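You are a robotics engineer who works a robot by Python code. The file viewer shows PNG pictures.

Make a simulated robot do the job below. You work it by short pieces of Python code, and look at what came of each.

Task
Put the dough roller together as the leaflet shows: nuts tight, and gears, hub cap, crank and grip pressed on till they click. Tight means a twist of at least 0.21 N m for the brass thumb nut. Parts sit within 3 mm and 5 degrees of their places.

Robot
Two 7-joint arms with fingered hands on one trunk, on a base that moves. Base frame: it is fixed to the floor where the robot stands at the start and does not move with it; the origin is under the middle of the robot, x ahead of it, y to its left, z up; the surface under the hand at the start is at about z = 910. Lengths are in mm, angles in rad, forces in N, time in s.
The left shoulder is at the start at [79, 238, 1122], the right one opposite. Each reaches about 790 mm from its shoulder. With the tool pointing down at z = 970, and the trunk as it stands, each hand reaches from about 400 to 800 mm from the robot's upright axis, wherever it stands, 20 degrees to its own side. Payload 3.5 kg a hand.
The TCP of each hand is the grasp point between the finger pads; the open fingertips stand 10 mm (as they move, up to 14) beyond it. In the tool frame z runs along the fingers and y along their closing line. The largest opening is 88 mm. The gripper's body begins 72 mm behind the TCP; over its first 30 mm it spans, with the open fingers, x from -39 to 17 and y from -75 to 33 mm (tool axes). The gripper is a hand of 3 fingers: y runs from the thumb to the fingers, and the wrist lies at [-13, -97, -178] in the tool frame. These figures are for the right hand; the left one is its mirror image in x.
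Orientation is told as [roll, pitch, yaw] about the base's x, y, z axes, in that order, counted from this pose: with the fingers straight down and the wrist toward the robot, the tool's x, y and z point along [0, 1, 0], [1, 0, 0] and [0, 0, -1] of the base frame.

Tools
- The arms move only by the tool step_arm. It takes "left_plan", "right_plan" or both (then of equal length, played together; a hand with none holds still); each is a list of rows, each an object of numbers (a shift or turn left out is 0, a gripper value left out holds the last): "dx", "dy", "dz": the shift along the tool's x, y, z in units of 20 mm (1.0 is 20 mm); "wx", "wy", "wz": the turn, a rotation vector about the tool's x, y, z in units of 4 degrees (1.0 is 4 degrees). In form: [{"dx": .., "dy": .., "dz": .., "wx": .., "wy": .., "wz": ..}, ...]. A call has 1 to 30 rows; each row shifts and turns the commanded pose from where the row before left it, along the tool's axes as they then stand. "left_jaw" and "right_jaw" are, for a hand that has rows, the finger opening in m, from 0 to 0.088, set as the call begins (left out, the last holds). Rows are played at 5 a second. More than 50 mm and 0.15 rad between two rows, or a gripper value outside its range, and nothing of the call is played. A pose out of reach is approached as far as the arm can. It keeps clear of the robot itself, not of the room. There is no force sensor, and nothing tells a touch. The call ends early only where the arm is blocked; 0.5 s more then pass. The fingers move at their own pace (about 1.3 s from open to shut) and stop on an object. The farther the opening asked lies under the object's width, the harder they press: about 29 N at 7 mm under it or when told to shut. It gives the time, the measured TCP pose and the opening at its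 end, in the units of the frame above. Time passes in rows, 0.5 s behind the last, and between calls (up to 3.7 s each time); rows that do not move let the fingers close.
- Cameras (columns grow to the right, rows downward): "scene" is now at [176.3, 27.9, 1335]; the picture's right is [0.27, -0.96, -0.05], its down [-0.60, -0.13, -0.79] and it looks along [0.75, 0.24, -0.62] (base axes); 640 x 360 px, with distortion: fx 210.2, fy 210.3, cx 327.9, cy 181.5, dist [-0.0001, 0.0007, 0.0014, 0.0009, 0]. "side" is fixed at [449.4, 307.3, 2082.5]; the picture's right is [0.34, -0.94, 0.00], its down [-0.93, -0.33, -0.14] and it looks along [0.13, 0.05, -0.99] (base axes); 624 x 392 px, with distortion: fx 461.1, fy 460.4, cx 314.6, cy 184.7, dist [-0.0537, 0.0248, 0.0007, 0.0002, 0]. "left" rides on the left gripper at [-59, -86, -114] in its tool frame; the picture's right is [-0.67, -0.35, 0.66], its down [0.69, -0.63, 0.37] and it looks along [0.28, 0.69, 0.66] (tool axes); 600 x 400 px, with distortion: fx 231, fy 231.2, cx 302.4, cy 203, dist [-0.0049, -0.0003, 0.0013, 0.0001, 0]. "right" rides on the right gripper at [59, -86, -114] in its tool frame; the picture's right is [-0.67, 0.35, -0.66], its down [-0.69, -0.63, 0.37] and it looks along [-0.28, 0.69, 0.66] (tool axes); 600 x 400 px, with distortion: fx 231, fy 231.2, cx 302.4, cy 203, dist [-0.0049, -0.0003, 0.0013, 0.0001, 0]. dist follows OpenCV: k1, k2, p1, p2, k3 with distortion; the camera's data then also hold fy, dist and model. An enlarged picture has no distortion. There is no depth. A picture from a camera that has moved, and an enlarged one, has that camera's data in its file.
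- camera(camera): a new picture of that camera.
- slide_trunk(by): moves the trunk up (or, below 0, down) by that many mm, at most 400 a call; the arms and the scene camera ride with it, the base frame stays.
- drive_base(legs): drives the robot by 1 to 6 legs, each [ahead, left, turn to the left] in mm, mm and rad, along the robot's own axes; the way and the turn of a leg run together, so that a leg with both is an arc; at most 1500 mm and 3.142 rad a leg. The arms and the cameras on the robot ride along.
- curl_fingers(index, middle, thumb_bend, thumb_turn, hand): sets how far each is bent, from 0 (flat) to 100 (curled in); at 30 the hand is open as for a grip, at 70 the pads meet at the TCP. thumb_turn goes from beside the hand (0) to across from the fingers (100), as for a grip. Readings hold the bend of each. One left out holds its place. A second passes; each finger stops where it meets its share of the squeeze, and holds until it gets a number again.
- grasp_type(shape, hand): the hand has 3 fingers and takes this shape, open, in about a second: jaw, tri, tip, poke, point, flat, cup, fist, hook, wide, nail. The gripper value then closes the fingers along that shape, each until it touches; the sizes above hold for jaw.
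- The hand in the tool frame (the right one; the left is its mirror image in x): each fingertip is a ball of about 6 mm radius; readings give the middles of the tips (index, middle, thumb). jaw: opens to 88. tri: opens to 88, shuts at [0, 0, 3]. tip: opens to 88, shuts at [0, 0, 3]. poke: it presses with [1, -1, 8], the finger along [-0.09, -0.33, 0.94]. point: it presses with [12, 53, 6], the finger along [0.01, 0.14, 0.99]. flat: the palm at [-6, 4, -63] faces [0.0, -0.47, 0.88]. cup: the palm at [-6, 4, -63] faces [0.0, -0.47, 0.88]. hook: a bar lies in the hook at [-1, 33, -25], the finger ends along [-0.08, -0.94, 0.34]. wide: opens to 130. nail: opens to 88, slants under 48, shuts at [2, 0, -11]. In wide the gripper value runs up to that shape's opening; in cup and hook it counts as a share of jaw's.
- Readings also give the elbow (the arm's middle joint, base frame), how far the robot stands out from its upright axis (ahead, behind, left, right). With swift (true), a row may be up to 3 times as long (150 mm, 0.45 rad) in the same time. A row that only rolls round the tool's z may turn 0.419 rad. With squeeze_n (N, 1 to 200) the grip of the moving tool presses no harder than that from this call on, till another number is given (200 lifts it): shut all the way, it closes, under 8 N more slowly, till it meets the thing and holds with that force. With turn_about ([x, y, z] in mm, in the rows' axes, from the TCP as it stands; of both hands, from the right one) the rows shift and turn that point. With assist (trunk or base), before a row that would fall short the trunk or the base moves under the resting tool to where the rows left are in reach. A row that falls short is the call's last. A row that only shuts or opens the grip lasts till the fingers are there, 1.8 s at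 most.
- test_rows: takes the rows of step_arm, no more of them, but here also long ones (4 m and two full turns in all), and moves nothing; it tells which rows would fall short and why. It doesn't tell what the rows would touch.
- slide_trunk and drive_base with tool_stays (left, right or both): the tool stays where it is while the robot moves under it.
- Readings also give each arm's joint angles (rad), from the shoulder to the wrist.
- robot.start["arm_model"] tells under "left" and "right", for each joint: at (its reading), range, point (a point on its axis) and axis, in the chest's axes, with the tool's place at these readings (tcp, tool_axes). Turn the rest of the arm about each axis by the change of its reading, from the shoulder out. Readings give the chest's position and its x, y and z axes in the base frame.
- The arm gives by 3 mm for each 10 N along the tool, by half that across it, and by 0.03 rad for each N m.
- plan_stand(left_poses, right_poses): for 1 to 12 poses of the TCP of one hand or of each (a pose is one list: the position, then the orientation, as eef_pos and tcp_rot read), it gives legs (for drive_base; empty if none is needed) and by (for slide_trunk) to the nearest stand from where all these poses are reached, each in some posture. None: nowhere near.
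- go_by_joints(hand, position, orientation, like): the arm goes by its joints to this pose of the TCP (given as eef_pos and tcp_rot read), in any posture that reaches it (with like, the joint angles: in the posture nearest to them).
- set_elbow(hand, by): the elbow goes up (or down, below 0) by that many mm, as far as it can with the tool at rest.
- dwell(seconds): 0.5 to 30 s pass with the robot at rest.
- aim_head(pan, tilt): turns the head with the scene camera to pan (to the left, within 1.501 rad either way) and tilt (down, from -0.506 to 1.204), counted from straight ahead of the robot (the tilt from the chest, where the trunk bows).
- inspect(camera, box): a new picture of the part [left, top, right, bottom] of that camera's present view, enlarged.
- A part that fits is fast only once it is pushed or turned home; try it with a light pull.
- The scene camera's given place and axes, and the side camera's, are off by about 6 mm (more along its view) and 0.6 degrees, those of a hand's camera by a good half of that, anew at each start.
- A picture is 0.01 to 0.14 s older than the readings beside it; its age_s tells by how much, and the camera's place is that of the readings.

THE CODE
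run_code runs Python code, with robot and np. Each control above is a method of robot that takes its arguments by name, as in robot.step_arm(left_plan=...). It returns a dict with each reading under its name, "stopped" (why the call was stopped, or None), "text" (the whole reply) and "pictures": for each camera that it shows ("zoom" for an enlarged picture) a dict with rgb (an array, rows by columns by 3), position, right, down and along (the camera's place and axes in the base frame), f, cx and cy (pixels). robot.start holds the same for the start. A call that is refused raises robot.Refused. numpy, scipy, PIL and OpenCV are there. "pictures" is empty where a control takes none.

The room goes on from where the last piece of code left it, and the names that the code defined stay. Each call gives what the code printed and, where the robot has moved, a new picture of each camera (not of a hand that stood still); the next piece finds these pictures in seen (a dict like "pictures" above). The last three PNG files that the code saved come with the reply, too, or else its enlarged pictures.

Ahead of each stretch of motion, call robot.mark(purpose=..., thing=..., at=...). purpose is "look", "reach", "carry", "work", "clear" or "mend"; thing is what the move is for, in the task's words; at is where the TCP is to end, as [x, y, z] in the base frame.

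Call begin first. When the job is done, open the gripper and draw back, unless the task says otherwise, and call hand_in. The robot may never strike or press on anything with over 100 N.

Request:
begin()

```text
The code runs in /workdir/runs/start0.
t: 0.0
left_eef_pos: [420.3, 372.7, 1197.1]
left_tcp_rot: [0.0, 0.0, 0.001]
left_gripper_width: 87.7
left_shape: jaw
left_bend: [30.0, 30.0, 30.0, 97.0]
left_fingertips: [[-4.5, 49.4, 2.3], [9.3, 49.3, 2.6], [0.6, -50.8, 1.4]]
left_joint angles: [1.021, 1.866, -0.136, 1.941, 2.363, -1.866, 1.187]
left_elbow: [117.4, 522.1, 1229.0]
right_eef_pos: [405.0, -27.6, 1239.0]
right_tcp_rot: [0.001, 0.002, 0.0]
right_gripper_width: 87.5
right_shape: jaw
right_bend: [30.0, 30.0, 30.0, 97.0]
right_fingertips: [[4.5, 48.1, 1.3], [-8.2, 49.3, 3.0], [0.2, -50.1, 0.8]]
right_joint angles: [2.534, 0.96, -1.396, 1.848, -1.965, 1.939, -2.327]
right_elbow: [265.2, -321.9, 1370.3]
trunk travel left (down, up): [-200.0, 255.0]
robot x, y, heading: [1.6, 2.6, -0.002]
stands out: [485.0, 230.0, 591.0, 374.0]
chest position: [25.4, 1.1, 1121.0]
chest axes: [[0.9849, -0.0002, -0.1734], [0.0, 1.0, -0.0012], [0.1734, 0.0012, 0.9849]]
head pan, tilt: [0.276, 0.497]
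at 0 s; pictures: scene, right, left, side
```

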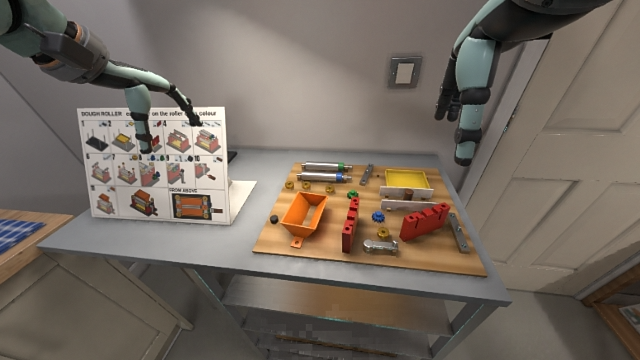

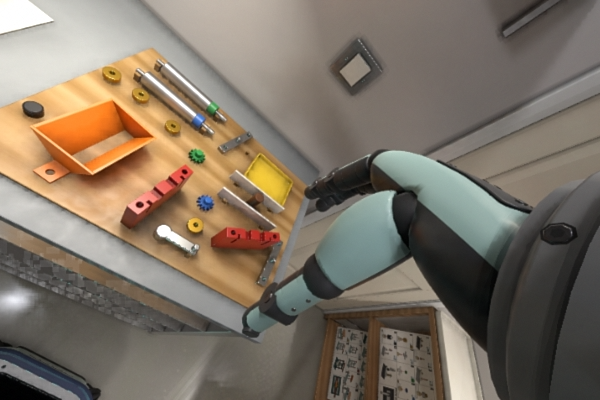

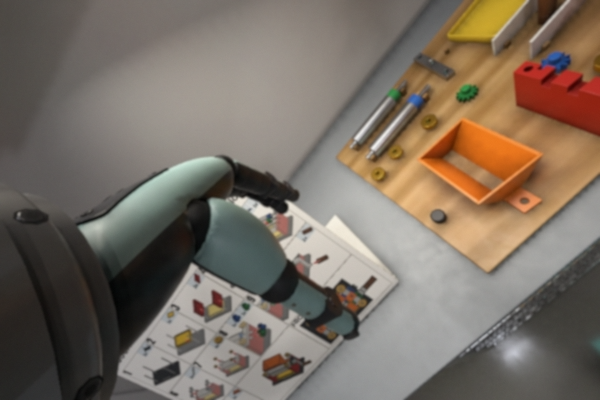

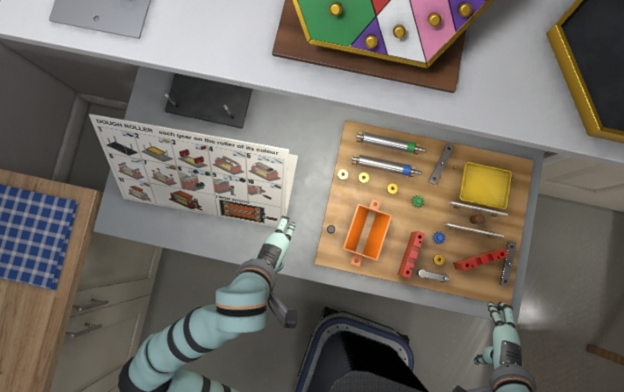

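```python
import numpy as np, cv2
from PIL import Image
print(robot.start.keys())
print(robot.start['arm_model'])
def save(p,name):
    Image.fromarray(p['rgb']).save(name)
r=robot.inspect(camera='scene',box=[70,100,240,230]);print(r['text']); print({k:v for k,v in r['pictures']['zoom'].items() if k!='rgb'}); save(r['pictures']['zoom'],'a.png')
r=robot.inspect(camera='side',box=[80,100,300,240]); save(r['pictures']['zoom'],'b.png')
r=robot.inspect(camera='side',box=[305,110,545,310]); save(r['pictures']['zoom'],'c.png')
```

```text
dict_keys(['stopped', 'text', 't', 'left_eef_pos', 'left_tcp_rot', 'left_gripper_width', 'left_shape', 'left_bend', 'left_fingertips', 'left_joint angles', 'left_elbow', 'right_eef_pos', 'right_tcp_rot', 'right_gripper_width', 'right_shape', 'right_bend', 'right_fingertips', 'right_joint angles', 'right_elbow', 'trunk travel left (down, up)', 'robot x, y, heading', 'stands out', 'chest position', 'chest axes', 'head pan, tilt', 'pictures', 'arm_model'])
{'left': {'at': [1.02119, 1.86646, -0.13631, 1.94046, 2.36387, -1.86523, 1.18665], 'range': [[-1.15192, 2.96706], [-0.40143, 2.56563], [-2.56563, 2.56563], [0.03491, 2.51327], [-2.86234, 2.86234], [-2.86234, 2.86234], [-3.00197, 3.00197]], 'point': [[36.9, 171.6, 1.0], [53.8, 236.2, 10.2], [54.1, 322.5, 36.8], [72.9, 517.3, 120.3], [133.3, 489.5, 189.4], [247.6, 380.7, 303.0], [287.9, 380.8, 265.5]], 'axis': [[0.001, -0.955, -0.2967], [0.5203, -0.2529, 0.8157], [-0.0027, -0.9556, -0.2945], [0.7754, 0.184, -0.6041], [-0.5879, 0.5597, -0.5841], [-0.9126, -0.3245, -0.2489], [-0.733, -0.0017, 0.6802]], 'slides': [False, False, False, False, False, False, False], 'tcp': [374.3, 368.4, 144.9], 'tool_axes': [[-0.0005, 1.0, 0.002], [0.9844, 0.0002, 0.176], [0.176, 0.002, -0.9844]]}, 'right': {'at': [2.53404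, 0.96011, -1.39626, 1.84848, -1.96542, 1.93871, -2.3267], 'range': [[-1.15192, 2.96706], [-0.40143, 2.56563], [-2.56563, 2.56563], [0.03491, 2.51327], [-2.86234, 2.86234], [-2.86234, 2.86234], [-3.00197, 3.00197]], 'point': [[37.0, -174.4, 0.6], [48.3, -231.1, 35.2], [88.8, -266.8, 107.6], [189.3, -323.5, 286.4], [209.8, -236.5, 321.2], [223.4, -43.7, 342.0], [263.7, -43.6, 304.5]], 'axis': [[-0.0006, -0.9557, 0.2944], [0.8225, -0.1679, -0.5435], [0.449, -0.395, 0.8015], [-0.8706, 0.0084, 0.4919], [0.0703, 0.9917, 0.1073], [-0.0643, 0.5956, -0.8007], [0.7316, 0.0022, -0.6817]], 'slides': [False, False, False, False, False, False, False], 'tcp': [349.8, -30.5, 183.8], 'tool_axes': [[-0.0011, 1.0, 0.002], [0.9847, 0.0007, 0.174], [0.174, 0.0022, -0.9847]]}}
2.75 times; it has an f, cx and cy of its own
{'position': array([ 176.3,   27.9, 1335. ]), 'right': array([ 0.2683, -0.9622, -0.0461]), 'down': array([-0.6045, -0.1309, -0.7858]), 'along': array([ 0.7501,  0.2386, -0.6168]), 'f': 577.6, 'cx': 795.9, 'cy': 225.3, 'age_s': 0.047}
at 0 s; pictures: a.png, b.png, c.png
```

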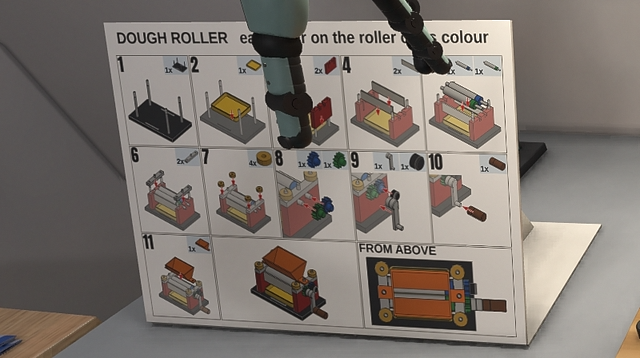

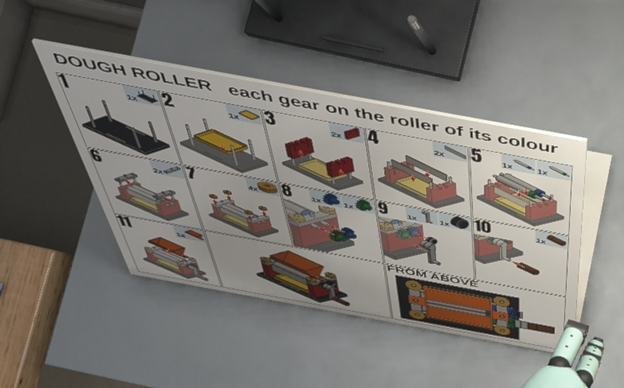

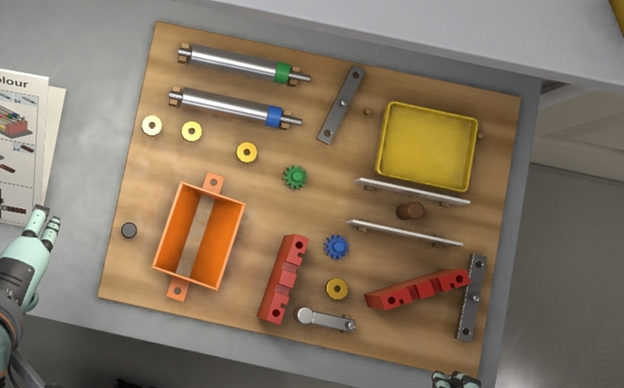

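```python
def zoom(cam,box,name=None,scale=1):
    r=robot.inspect(camera=cam,box=box); p=r['pictures']['zoom']
    if name:
        im=Image.fromarray(p['rgb'])
        if scale!=1: im=im.resize((int(im.width*scale),int(im.height*scale)),Image.LANCZOS)
        im.save(name)
    return p
p=zoom('scene',[80,115,160,160],'a.png',2)
p=zoom('scene',[148,115,228,160],'b.png',2)
p=zoom('scene',[85,150,165,195],'c.png',2)
```

```text
at 0 s; pictures: a.png, b.png, c.png
```

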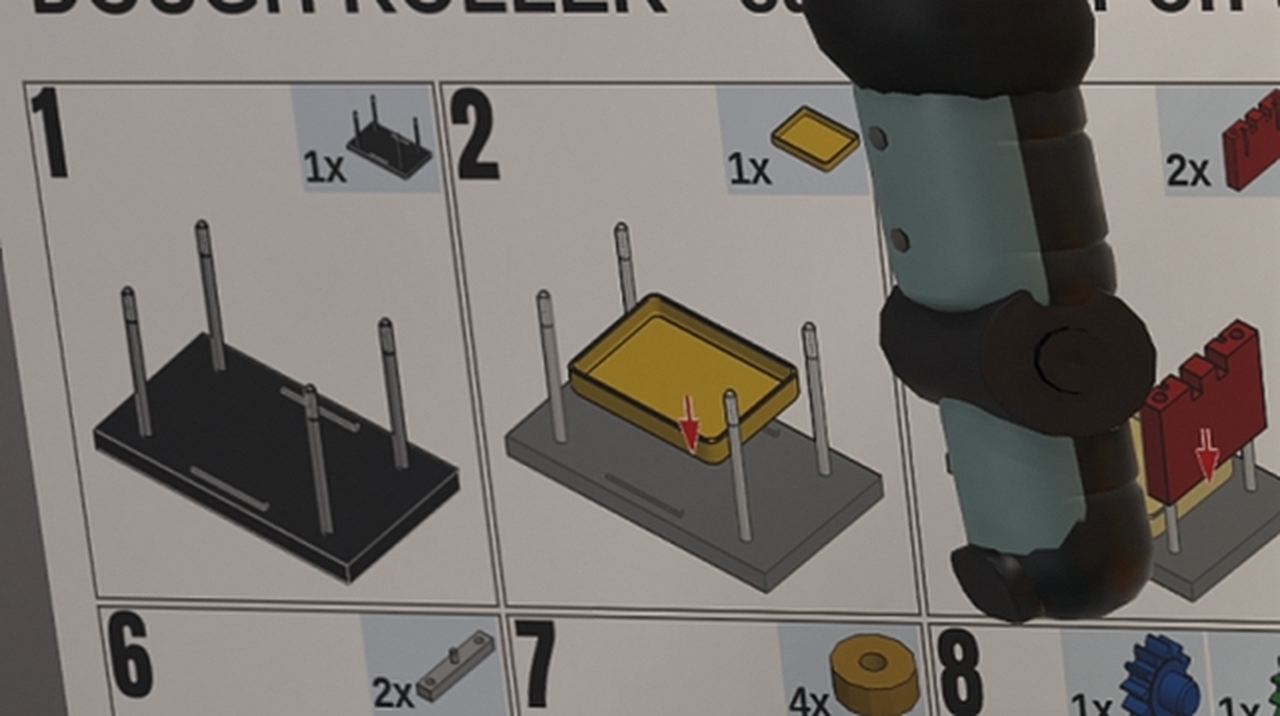

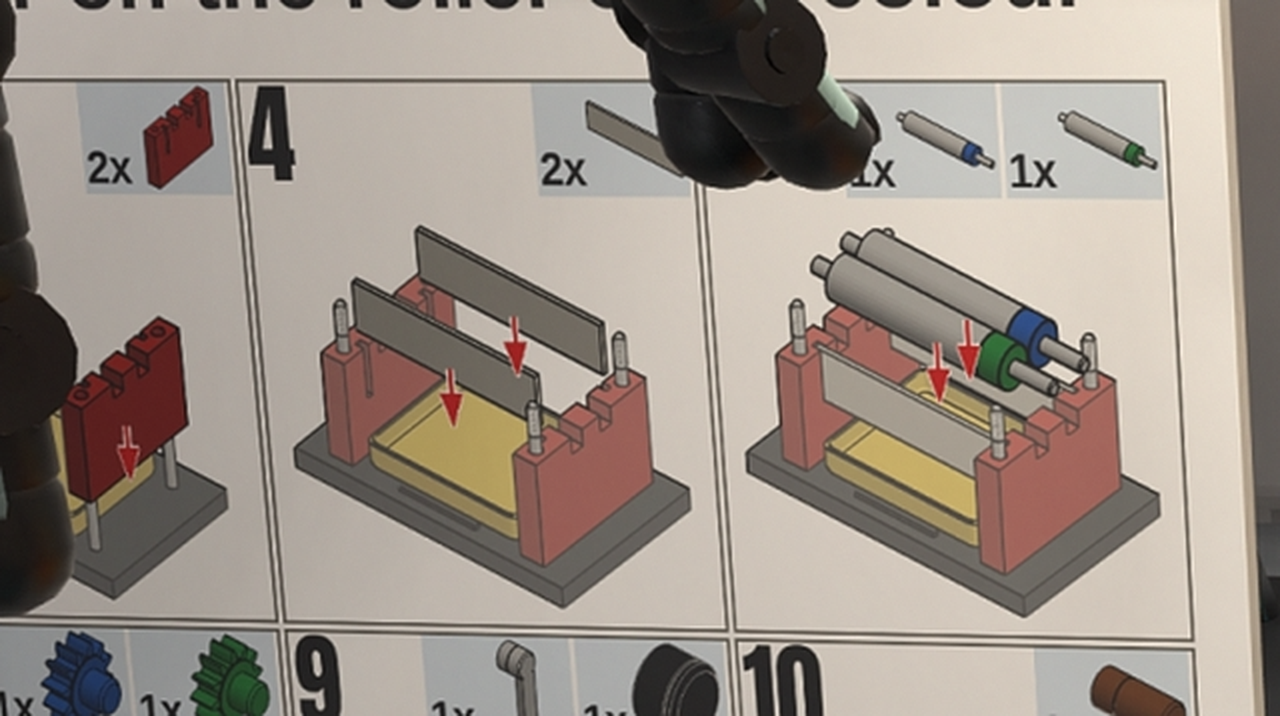

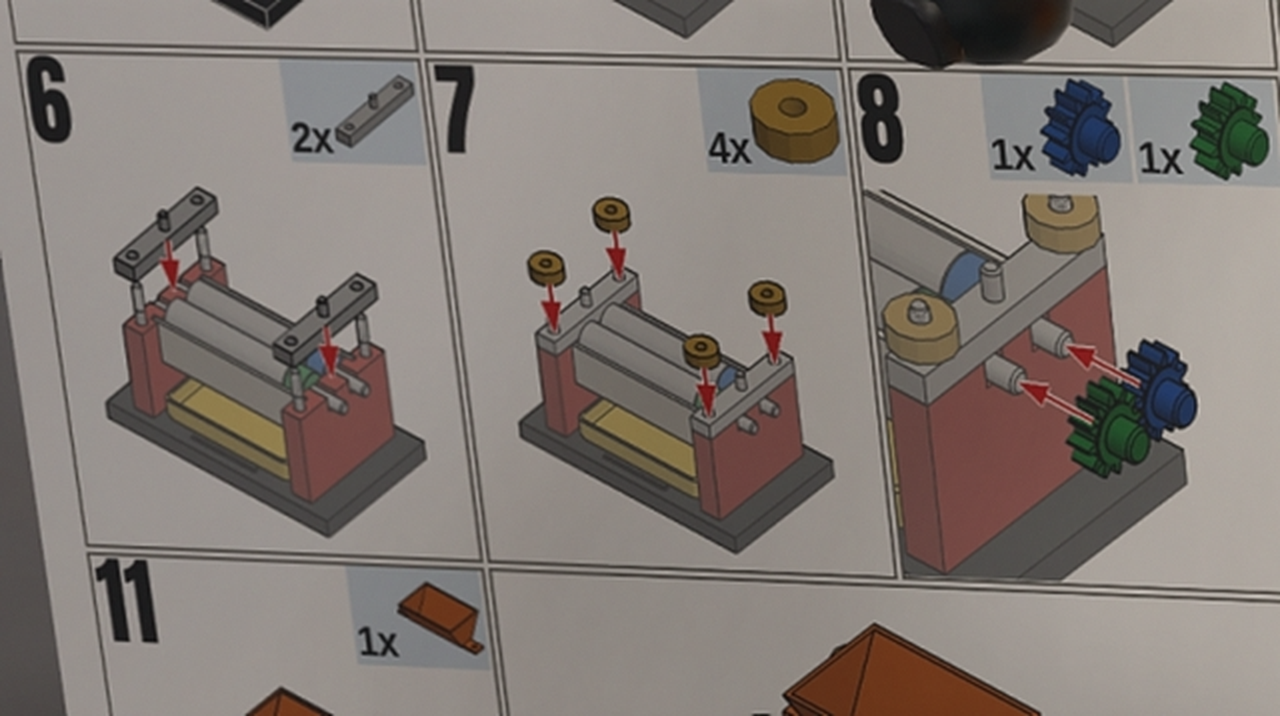

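```python
p=zoom('scene',[148,150,228,195],'a.png',2)
p=zoom('scene',[85,182,165,227],'b.png',2)
p=zoom('scene',[155,182,235,227],'c.png',2)
```

```text
at 0 s; pictures: a.png, b.png, c.png
```

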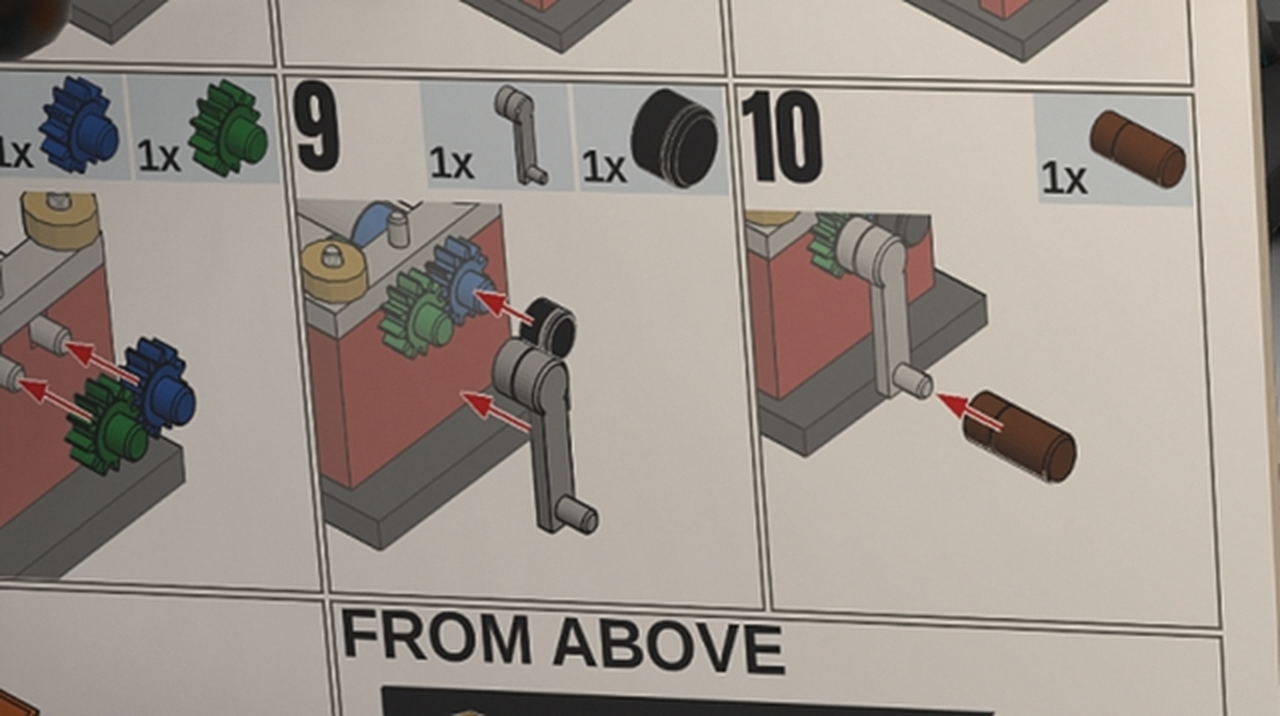

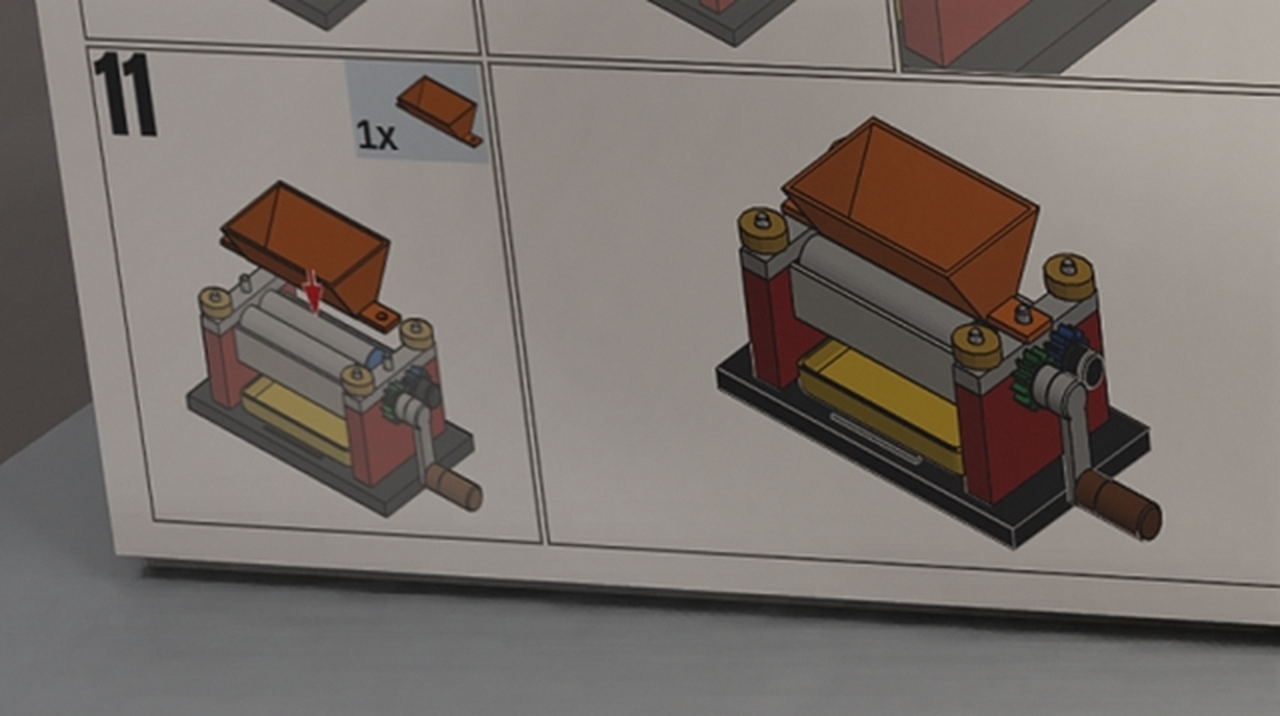

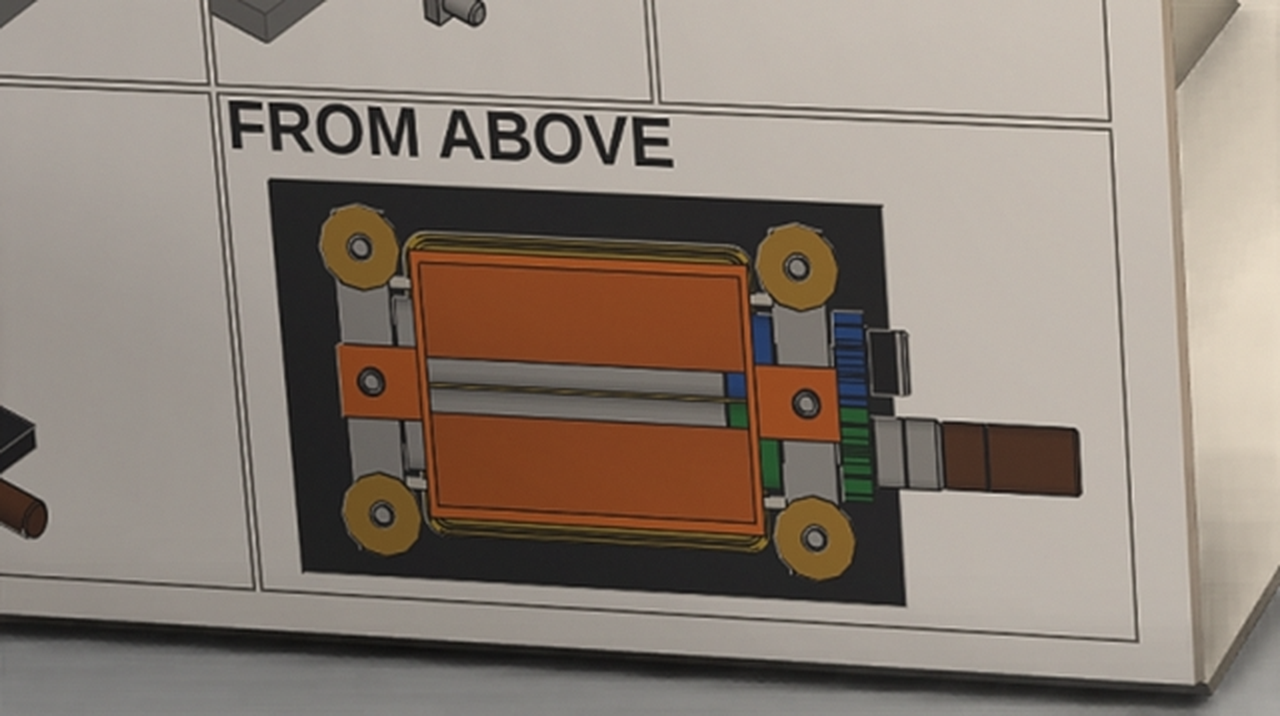

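```python
p=zoom('side',[95,120,195,185],'a.png',2)
p=zoom('side',[185,130,285,195],'b.png',2)
p=zoom('side',[155,65,265,135],'c.png',2)
```

```text
at 0 s; pictures: a.png, b.png, c.png
```

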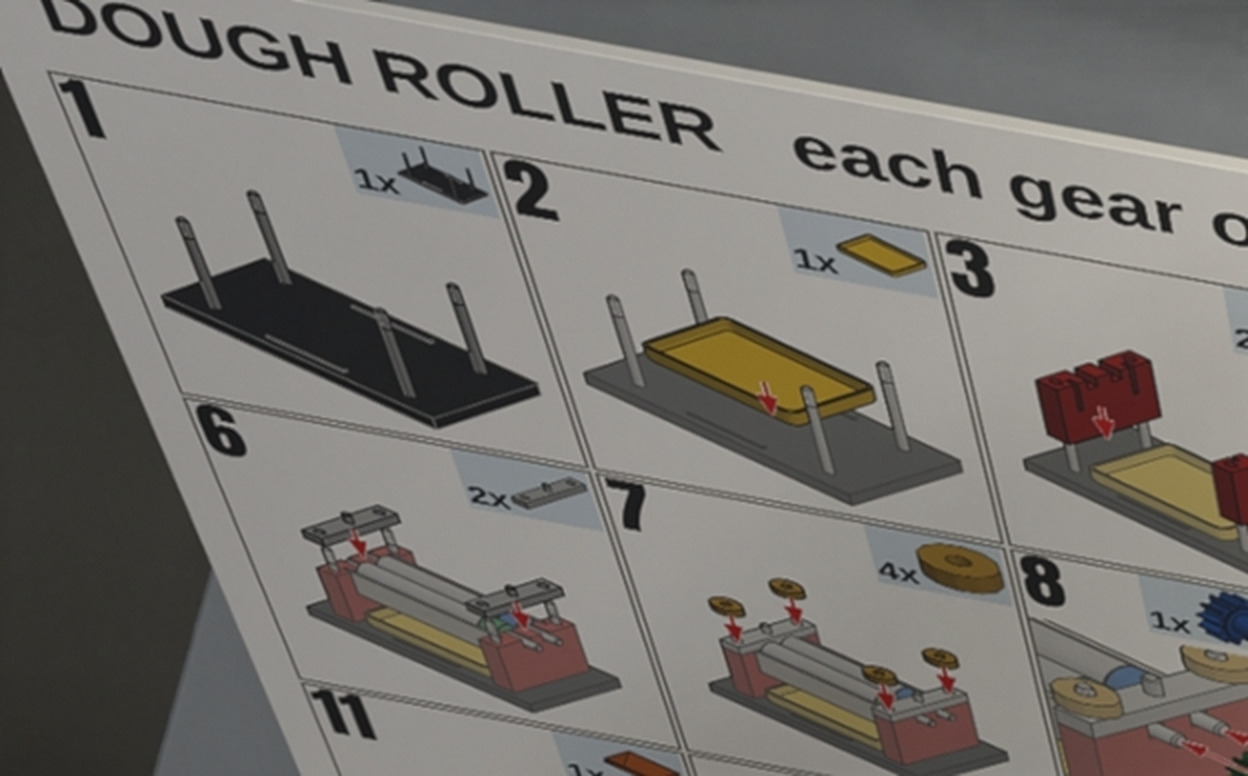

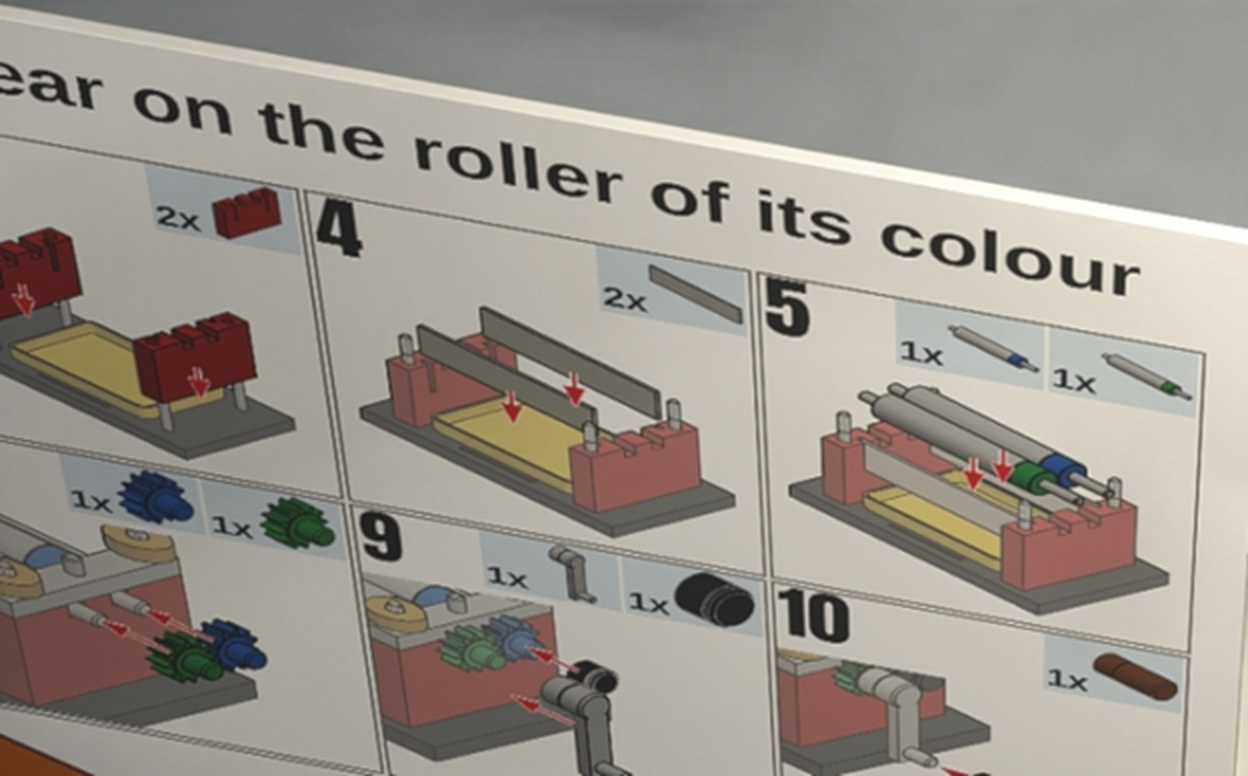

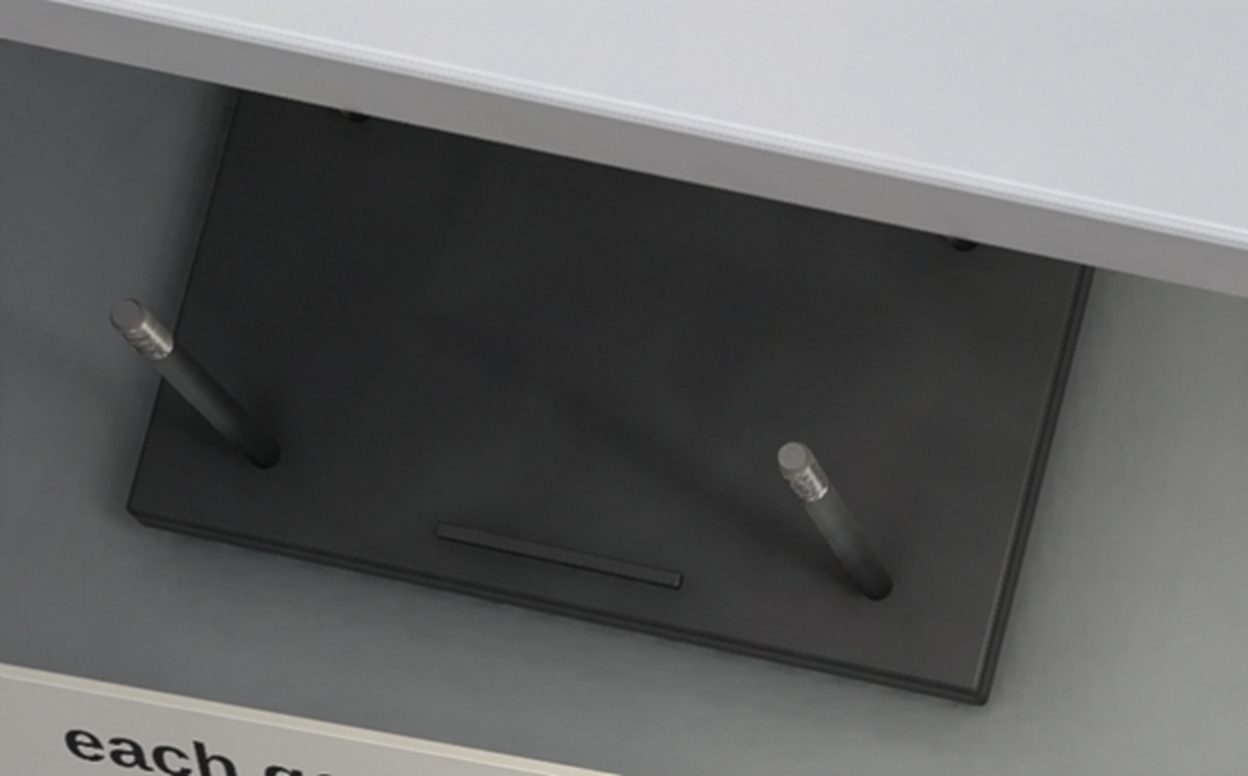

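```python
S0=robot.start['pictures']
for k,p in S0.items(): print(k,{a:b for a,b in p.items() if a!='rgb'})
def ray(p,u,v):
    f=p['f']; fy=p.get('fy',f)
    if p.get('dist') is not None:
        K=np.array([[f,0,p['cx']],[0,fy,p['cy']],[0,0,1.]])
        x,y=cv2.undistortPoints(np.array([[[u,v]]],float),K,np.array(p['dist'],float))[0,0]
    else: x=(u-p['cx'])/f; y=(v-p['cy'])/fy
    d=x*np.array(p['right'])+y*np.array(p['down'])+np.array(p['along'])
    return np.array(p['position'],float),d/np.linalg.norm(d)
def onz(p,u,v,z):
    o,d=ray(p,u,v); return o+d*(z-o[2])/d[2]
def proj(p,X):
    X=np.atleast_2d(np.array(X,float))-np.array(p['position'])
    c=np.stack([X@p['right'],X@p['down'],X@p['along']],1)
    f=p['f']; fy=p.get('fy',f)
    K=np.array([[f,0,p['cx']],[0,fy,p['cy']],[0,0,1.]])
    dist=np.array(p['dist'],float) if p.get('dist') is not None else np.zeros(5)
    uv,_=cv2.projectPoints(c,np.zeros(3),np.zeros(3),K,dist)
    uv=uv[:,0]
    return uv[0] if len(uv)==1 else uv
def tri(*obs):
    A=np.zeros((3,3));b=np.zeros(3);rs=[]
    for p,u,v in obs:
        o,d=ray(p,u,v);M=np.eye(3)-np.outer(d,d);A+=M;b+=M@o;rs.append((o,M))
    X=np.linalg.solve(A,b)
    return X,[round(float(np.linalg.norm(M@(X-o))),1) for o,M in rs]
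np.set_printoptions(precision=1,suppress=True,linewidth=160)
sd=S0['side'];sc=S0['scene']
for n,(u,v) in dict(board_bl=(346,122),board_br=(534,159),board_fl=(316,264),board_fr=(517,305),tab_fl=(96,233),tab_br=(544,152),tab_bl=(138,68),base_fl=(166,111),base_fr=(242,127),leaf_fr=(279,227),leaf_br=(297,155),leaf_fl=(122,200)).items():
    print(n,onz(sd,u,v,910))
print(tri((sd,316,264),(sc,253,251)),tri((sd,346,122),(sc,294,163)),tri((sd,289,150),(sc,226,107)),tri((sd,89,114),(sc,77,108)),tri((sd,96,233),(sc,38,245)))
p=zoom('scene',[250,140,490,285],'a.png',2)
p=zoom('scene',[190,120,290,200],'b.png',1)
```

```text
scene {'position': array([ 176.3,   27.9, 1335. ]), 'right': array([ 0.2683, -0.9622, -0.0461]), 'down': array([-0.6045, -0.1309, -0.7858]), 'along': array([ 0.7501,  0.2386, -0.6168]), 'f': 210.2, 'cx': 327.9, 'cy': 181.5, 'fy': 210.3, 'dist': array([-0.0001,  0.0007,  0.0014,  0.0009,  0.    ]), 'model': 'radial', 'age_s': 0.047}
right {'position': array([ 319.2,   30.8, 1352.6]), 'right': array([ 0.3515, -0.6694,  0.6545]), 'down': array([-0.63  , -0.6863, -0.3635]), 'along': array([ 0.6925, -0.2846, -0.6629]), 'f': 231.0, 'cx': 302.4, 'cy': 203.0, 'fy': 231.2, 'dist': array([-0.0049, -0.0003,  0.0013,  0.0001,  0.    ]), 'model': 'radial', 'age_s': 0.026}
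left {'position': array([ 336.7,  311.6, 1309.9]), 'right': array([-0.3486, -0.6709, -0.6545]), 'down': array([-0.6298,  0.6849, -0.3665]), 'along': array([ 0.6942,  0.2844, -0.6613]), 'f': 231.0, 'cx': 302.4, 'cy': 203.0, 'fy': 231.2, 'dist': array([-0.0049, -0.0003,  0.0013,  0.0001,  0.    ]), 'model': 'radial', 'age_s': 0.047}
side {'position': array([ 449.4,  307.3, 2082.5]), 'right': array([ 0.3354, -0.9421,  0.    ]), 'down': array([-0.9334, -0.3323, -0.1351]), 'along': array([ 0.1273,  0.0453, -0.9908]), 'f': 461.1, 'cx': 314.6, 'cy': 184.7, 'fy': 460.4, 'dist': array([-0.0537,  0.0248,  0.0007,  0.0002,  0.    ]), 'model': 'radial', 'age_s': 0.045}
board_bl [784.  339.1 910. ]
board_br [ 856.7 -156.8  910. ]
board_fl [411.7 290.1 910. ]
board_fr [ 483.2 -219.3  910. ]
tab_fl [294.8 846.2 910. ]
tab_br [ 883.8 -176.9  910. ]
tab_bl [739.7 914.8 910. ]
base_fl [653.9 797.  910. ]
base_fr [680.1 591.1 910. ]
leaf_fr [467.6 409.6 910. ]
leaf_br [658.  429.9 910. ]
leaf_fl [396.1 815.4 910. ]
(array([407.6, 293.5, 905.3]), [5.2, 5.2]) (array([781.2, 344. , 908.1]), [5.8, 5.8]) (array([ 615.3,  422.4, 1169.6]), [1.1, 1.1]) (array([ 544.6,  839.2, 1172.9]), [5.3, 5.3]) (array([289.1, 848.6, 909.3]), [5.8, 5.8])
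at 0 s; pictures: a.png, b.png
```

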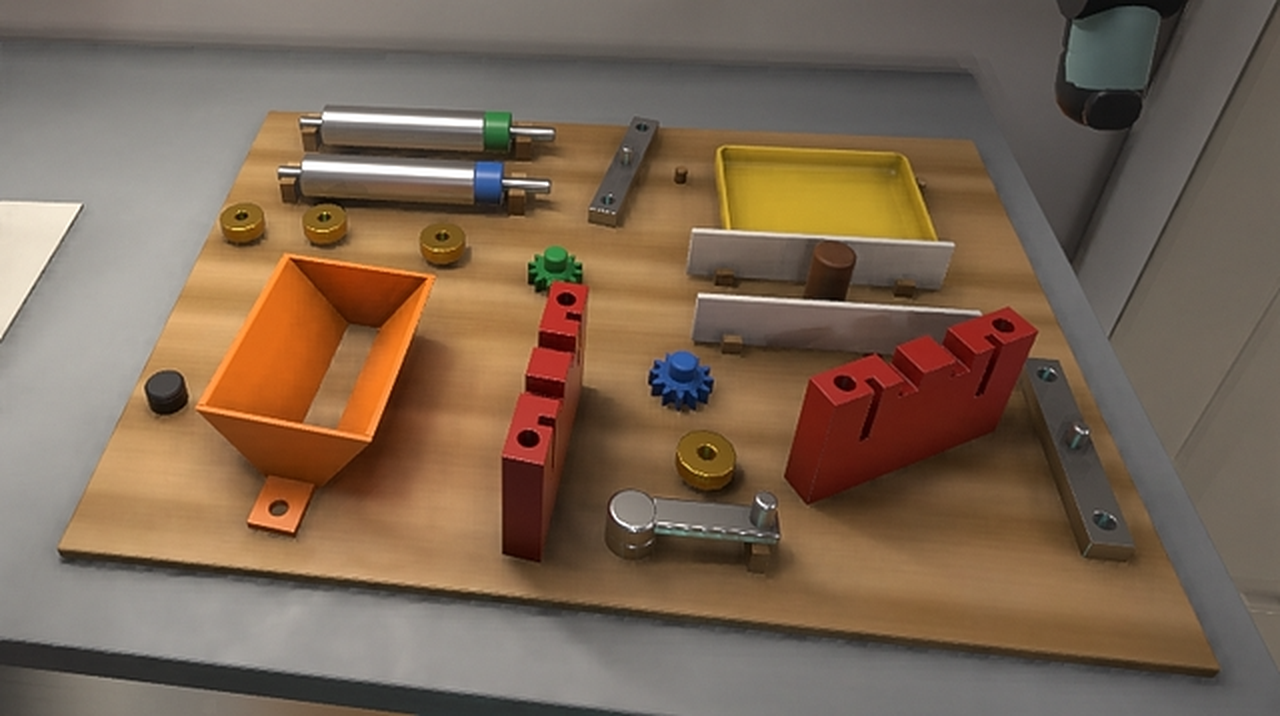

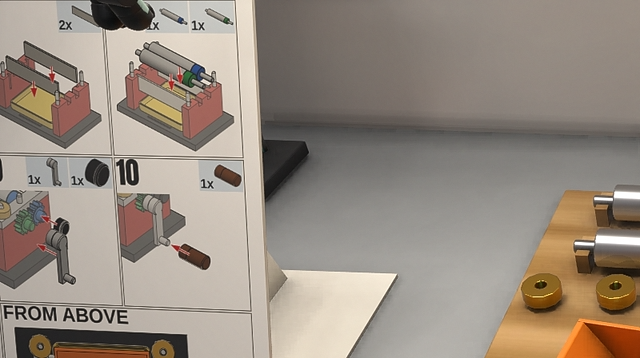

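```python
import time
Z={}
Z['sc1']=zoom('scene',[280,155,380,211],'a.png',2)
Z['sc2']=zoom('scene',[360,160,460,216],'b.png',2)
Z['sc3']=zoom('scene',[330,195,430,251+5],'c.png',2)
```

```text
at 0 s; pictures: a.png, b.png, c.png
```

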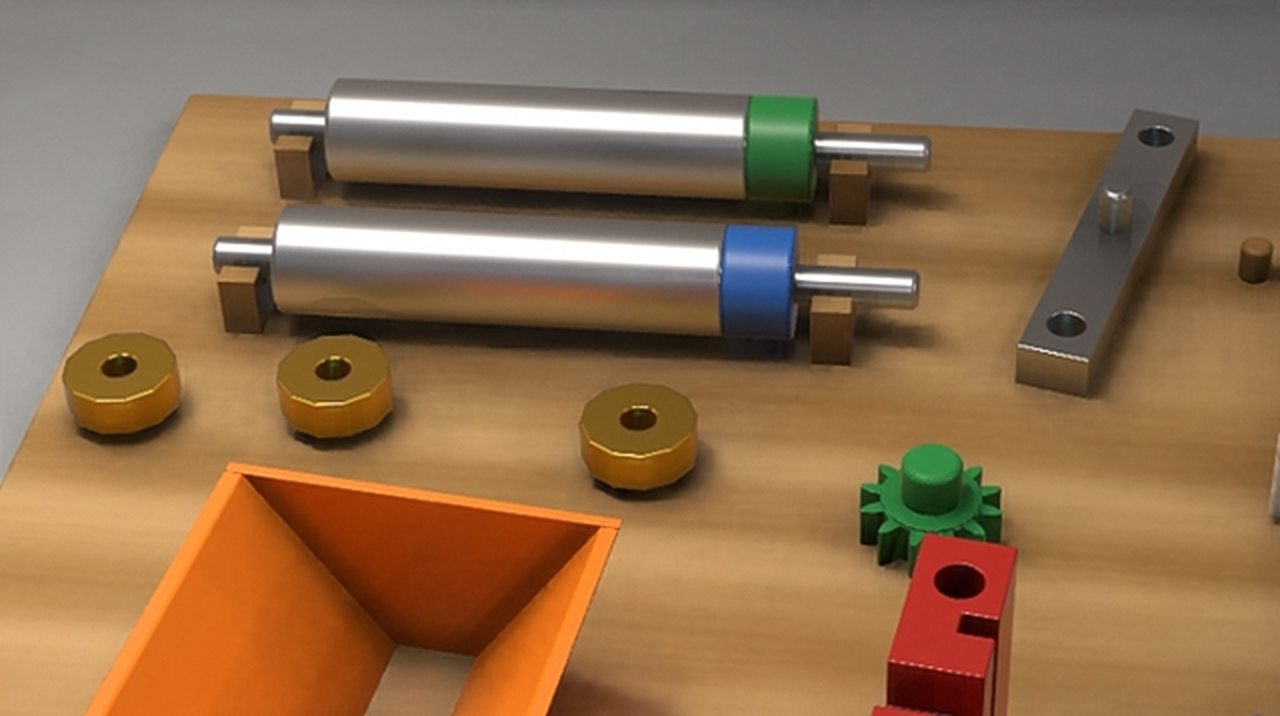

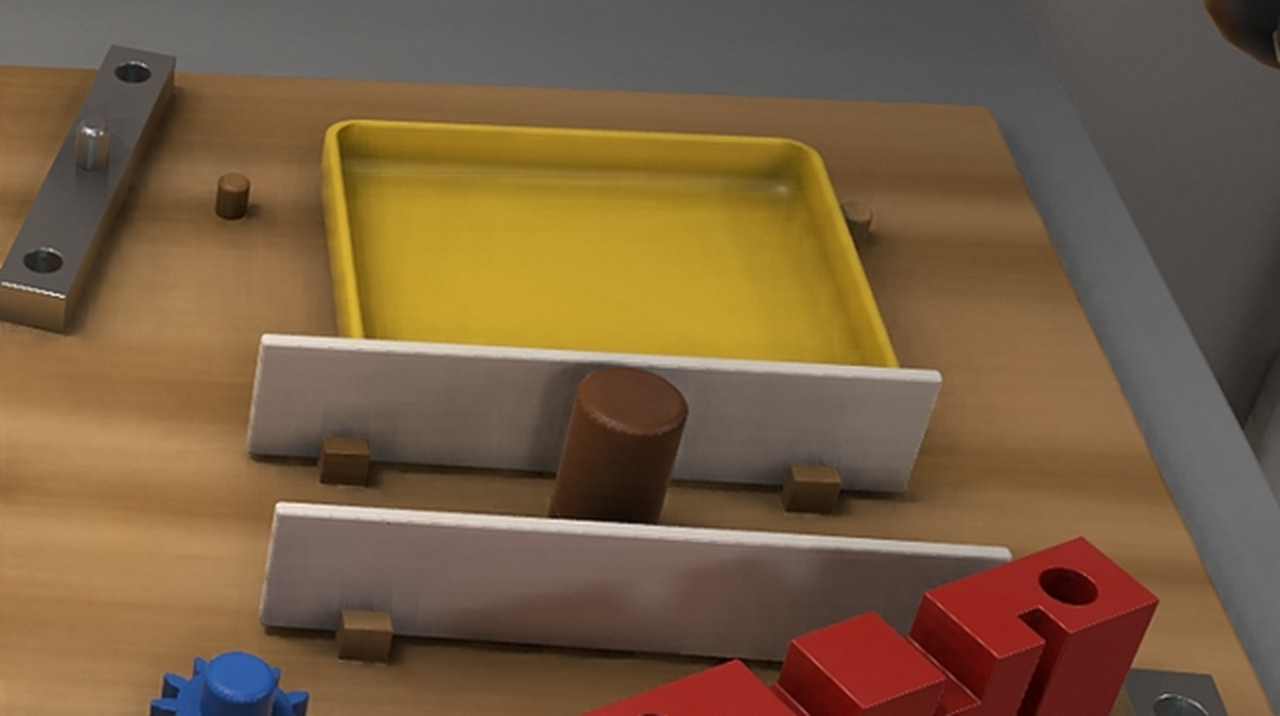

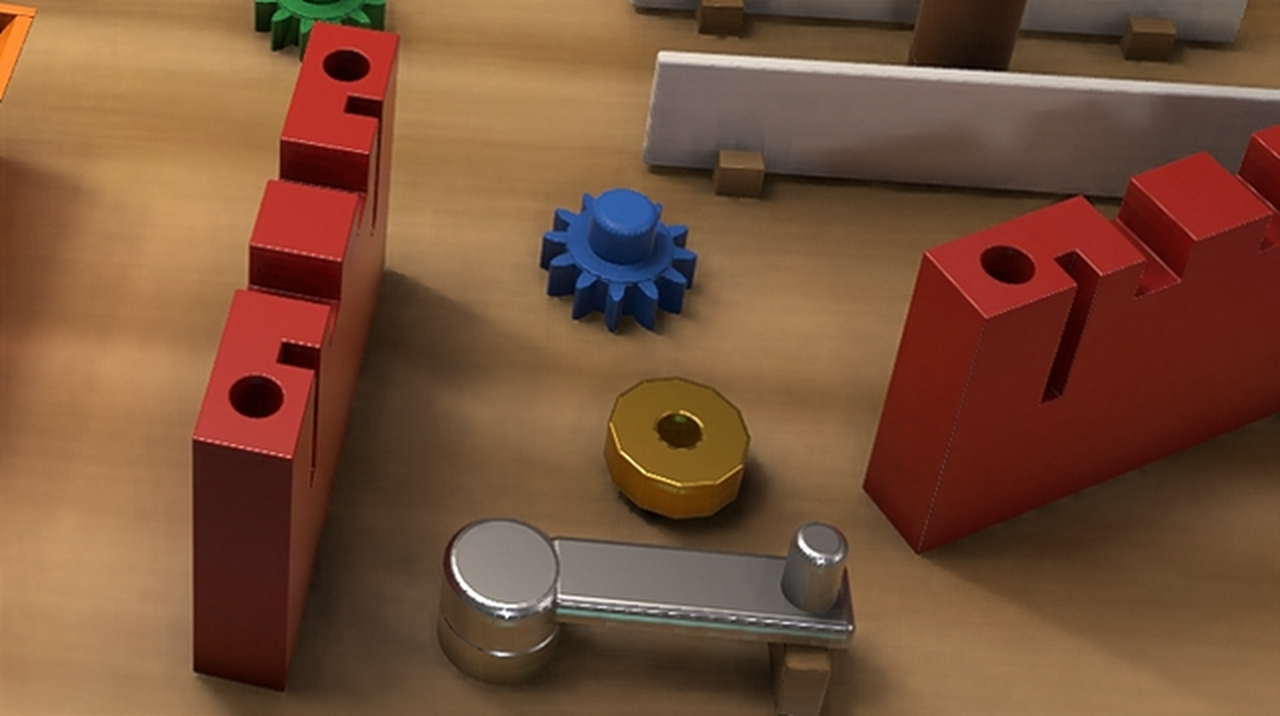

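```python
Z['sd1']=zoom('side',[330,120,460,202],'a.png',2)
Z['sd2']=zoom('side',[420,150,540,225],'b.png',2)
Z['sd3']=zoom('side',[395,215,525,297],'c.png',2)
```

```text
at 0 s; pictures: a.png, b.png, c.png
```

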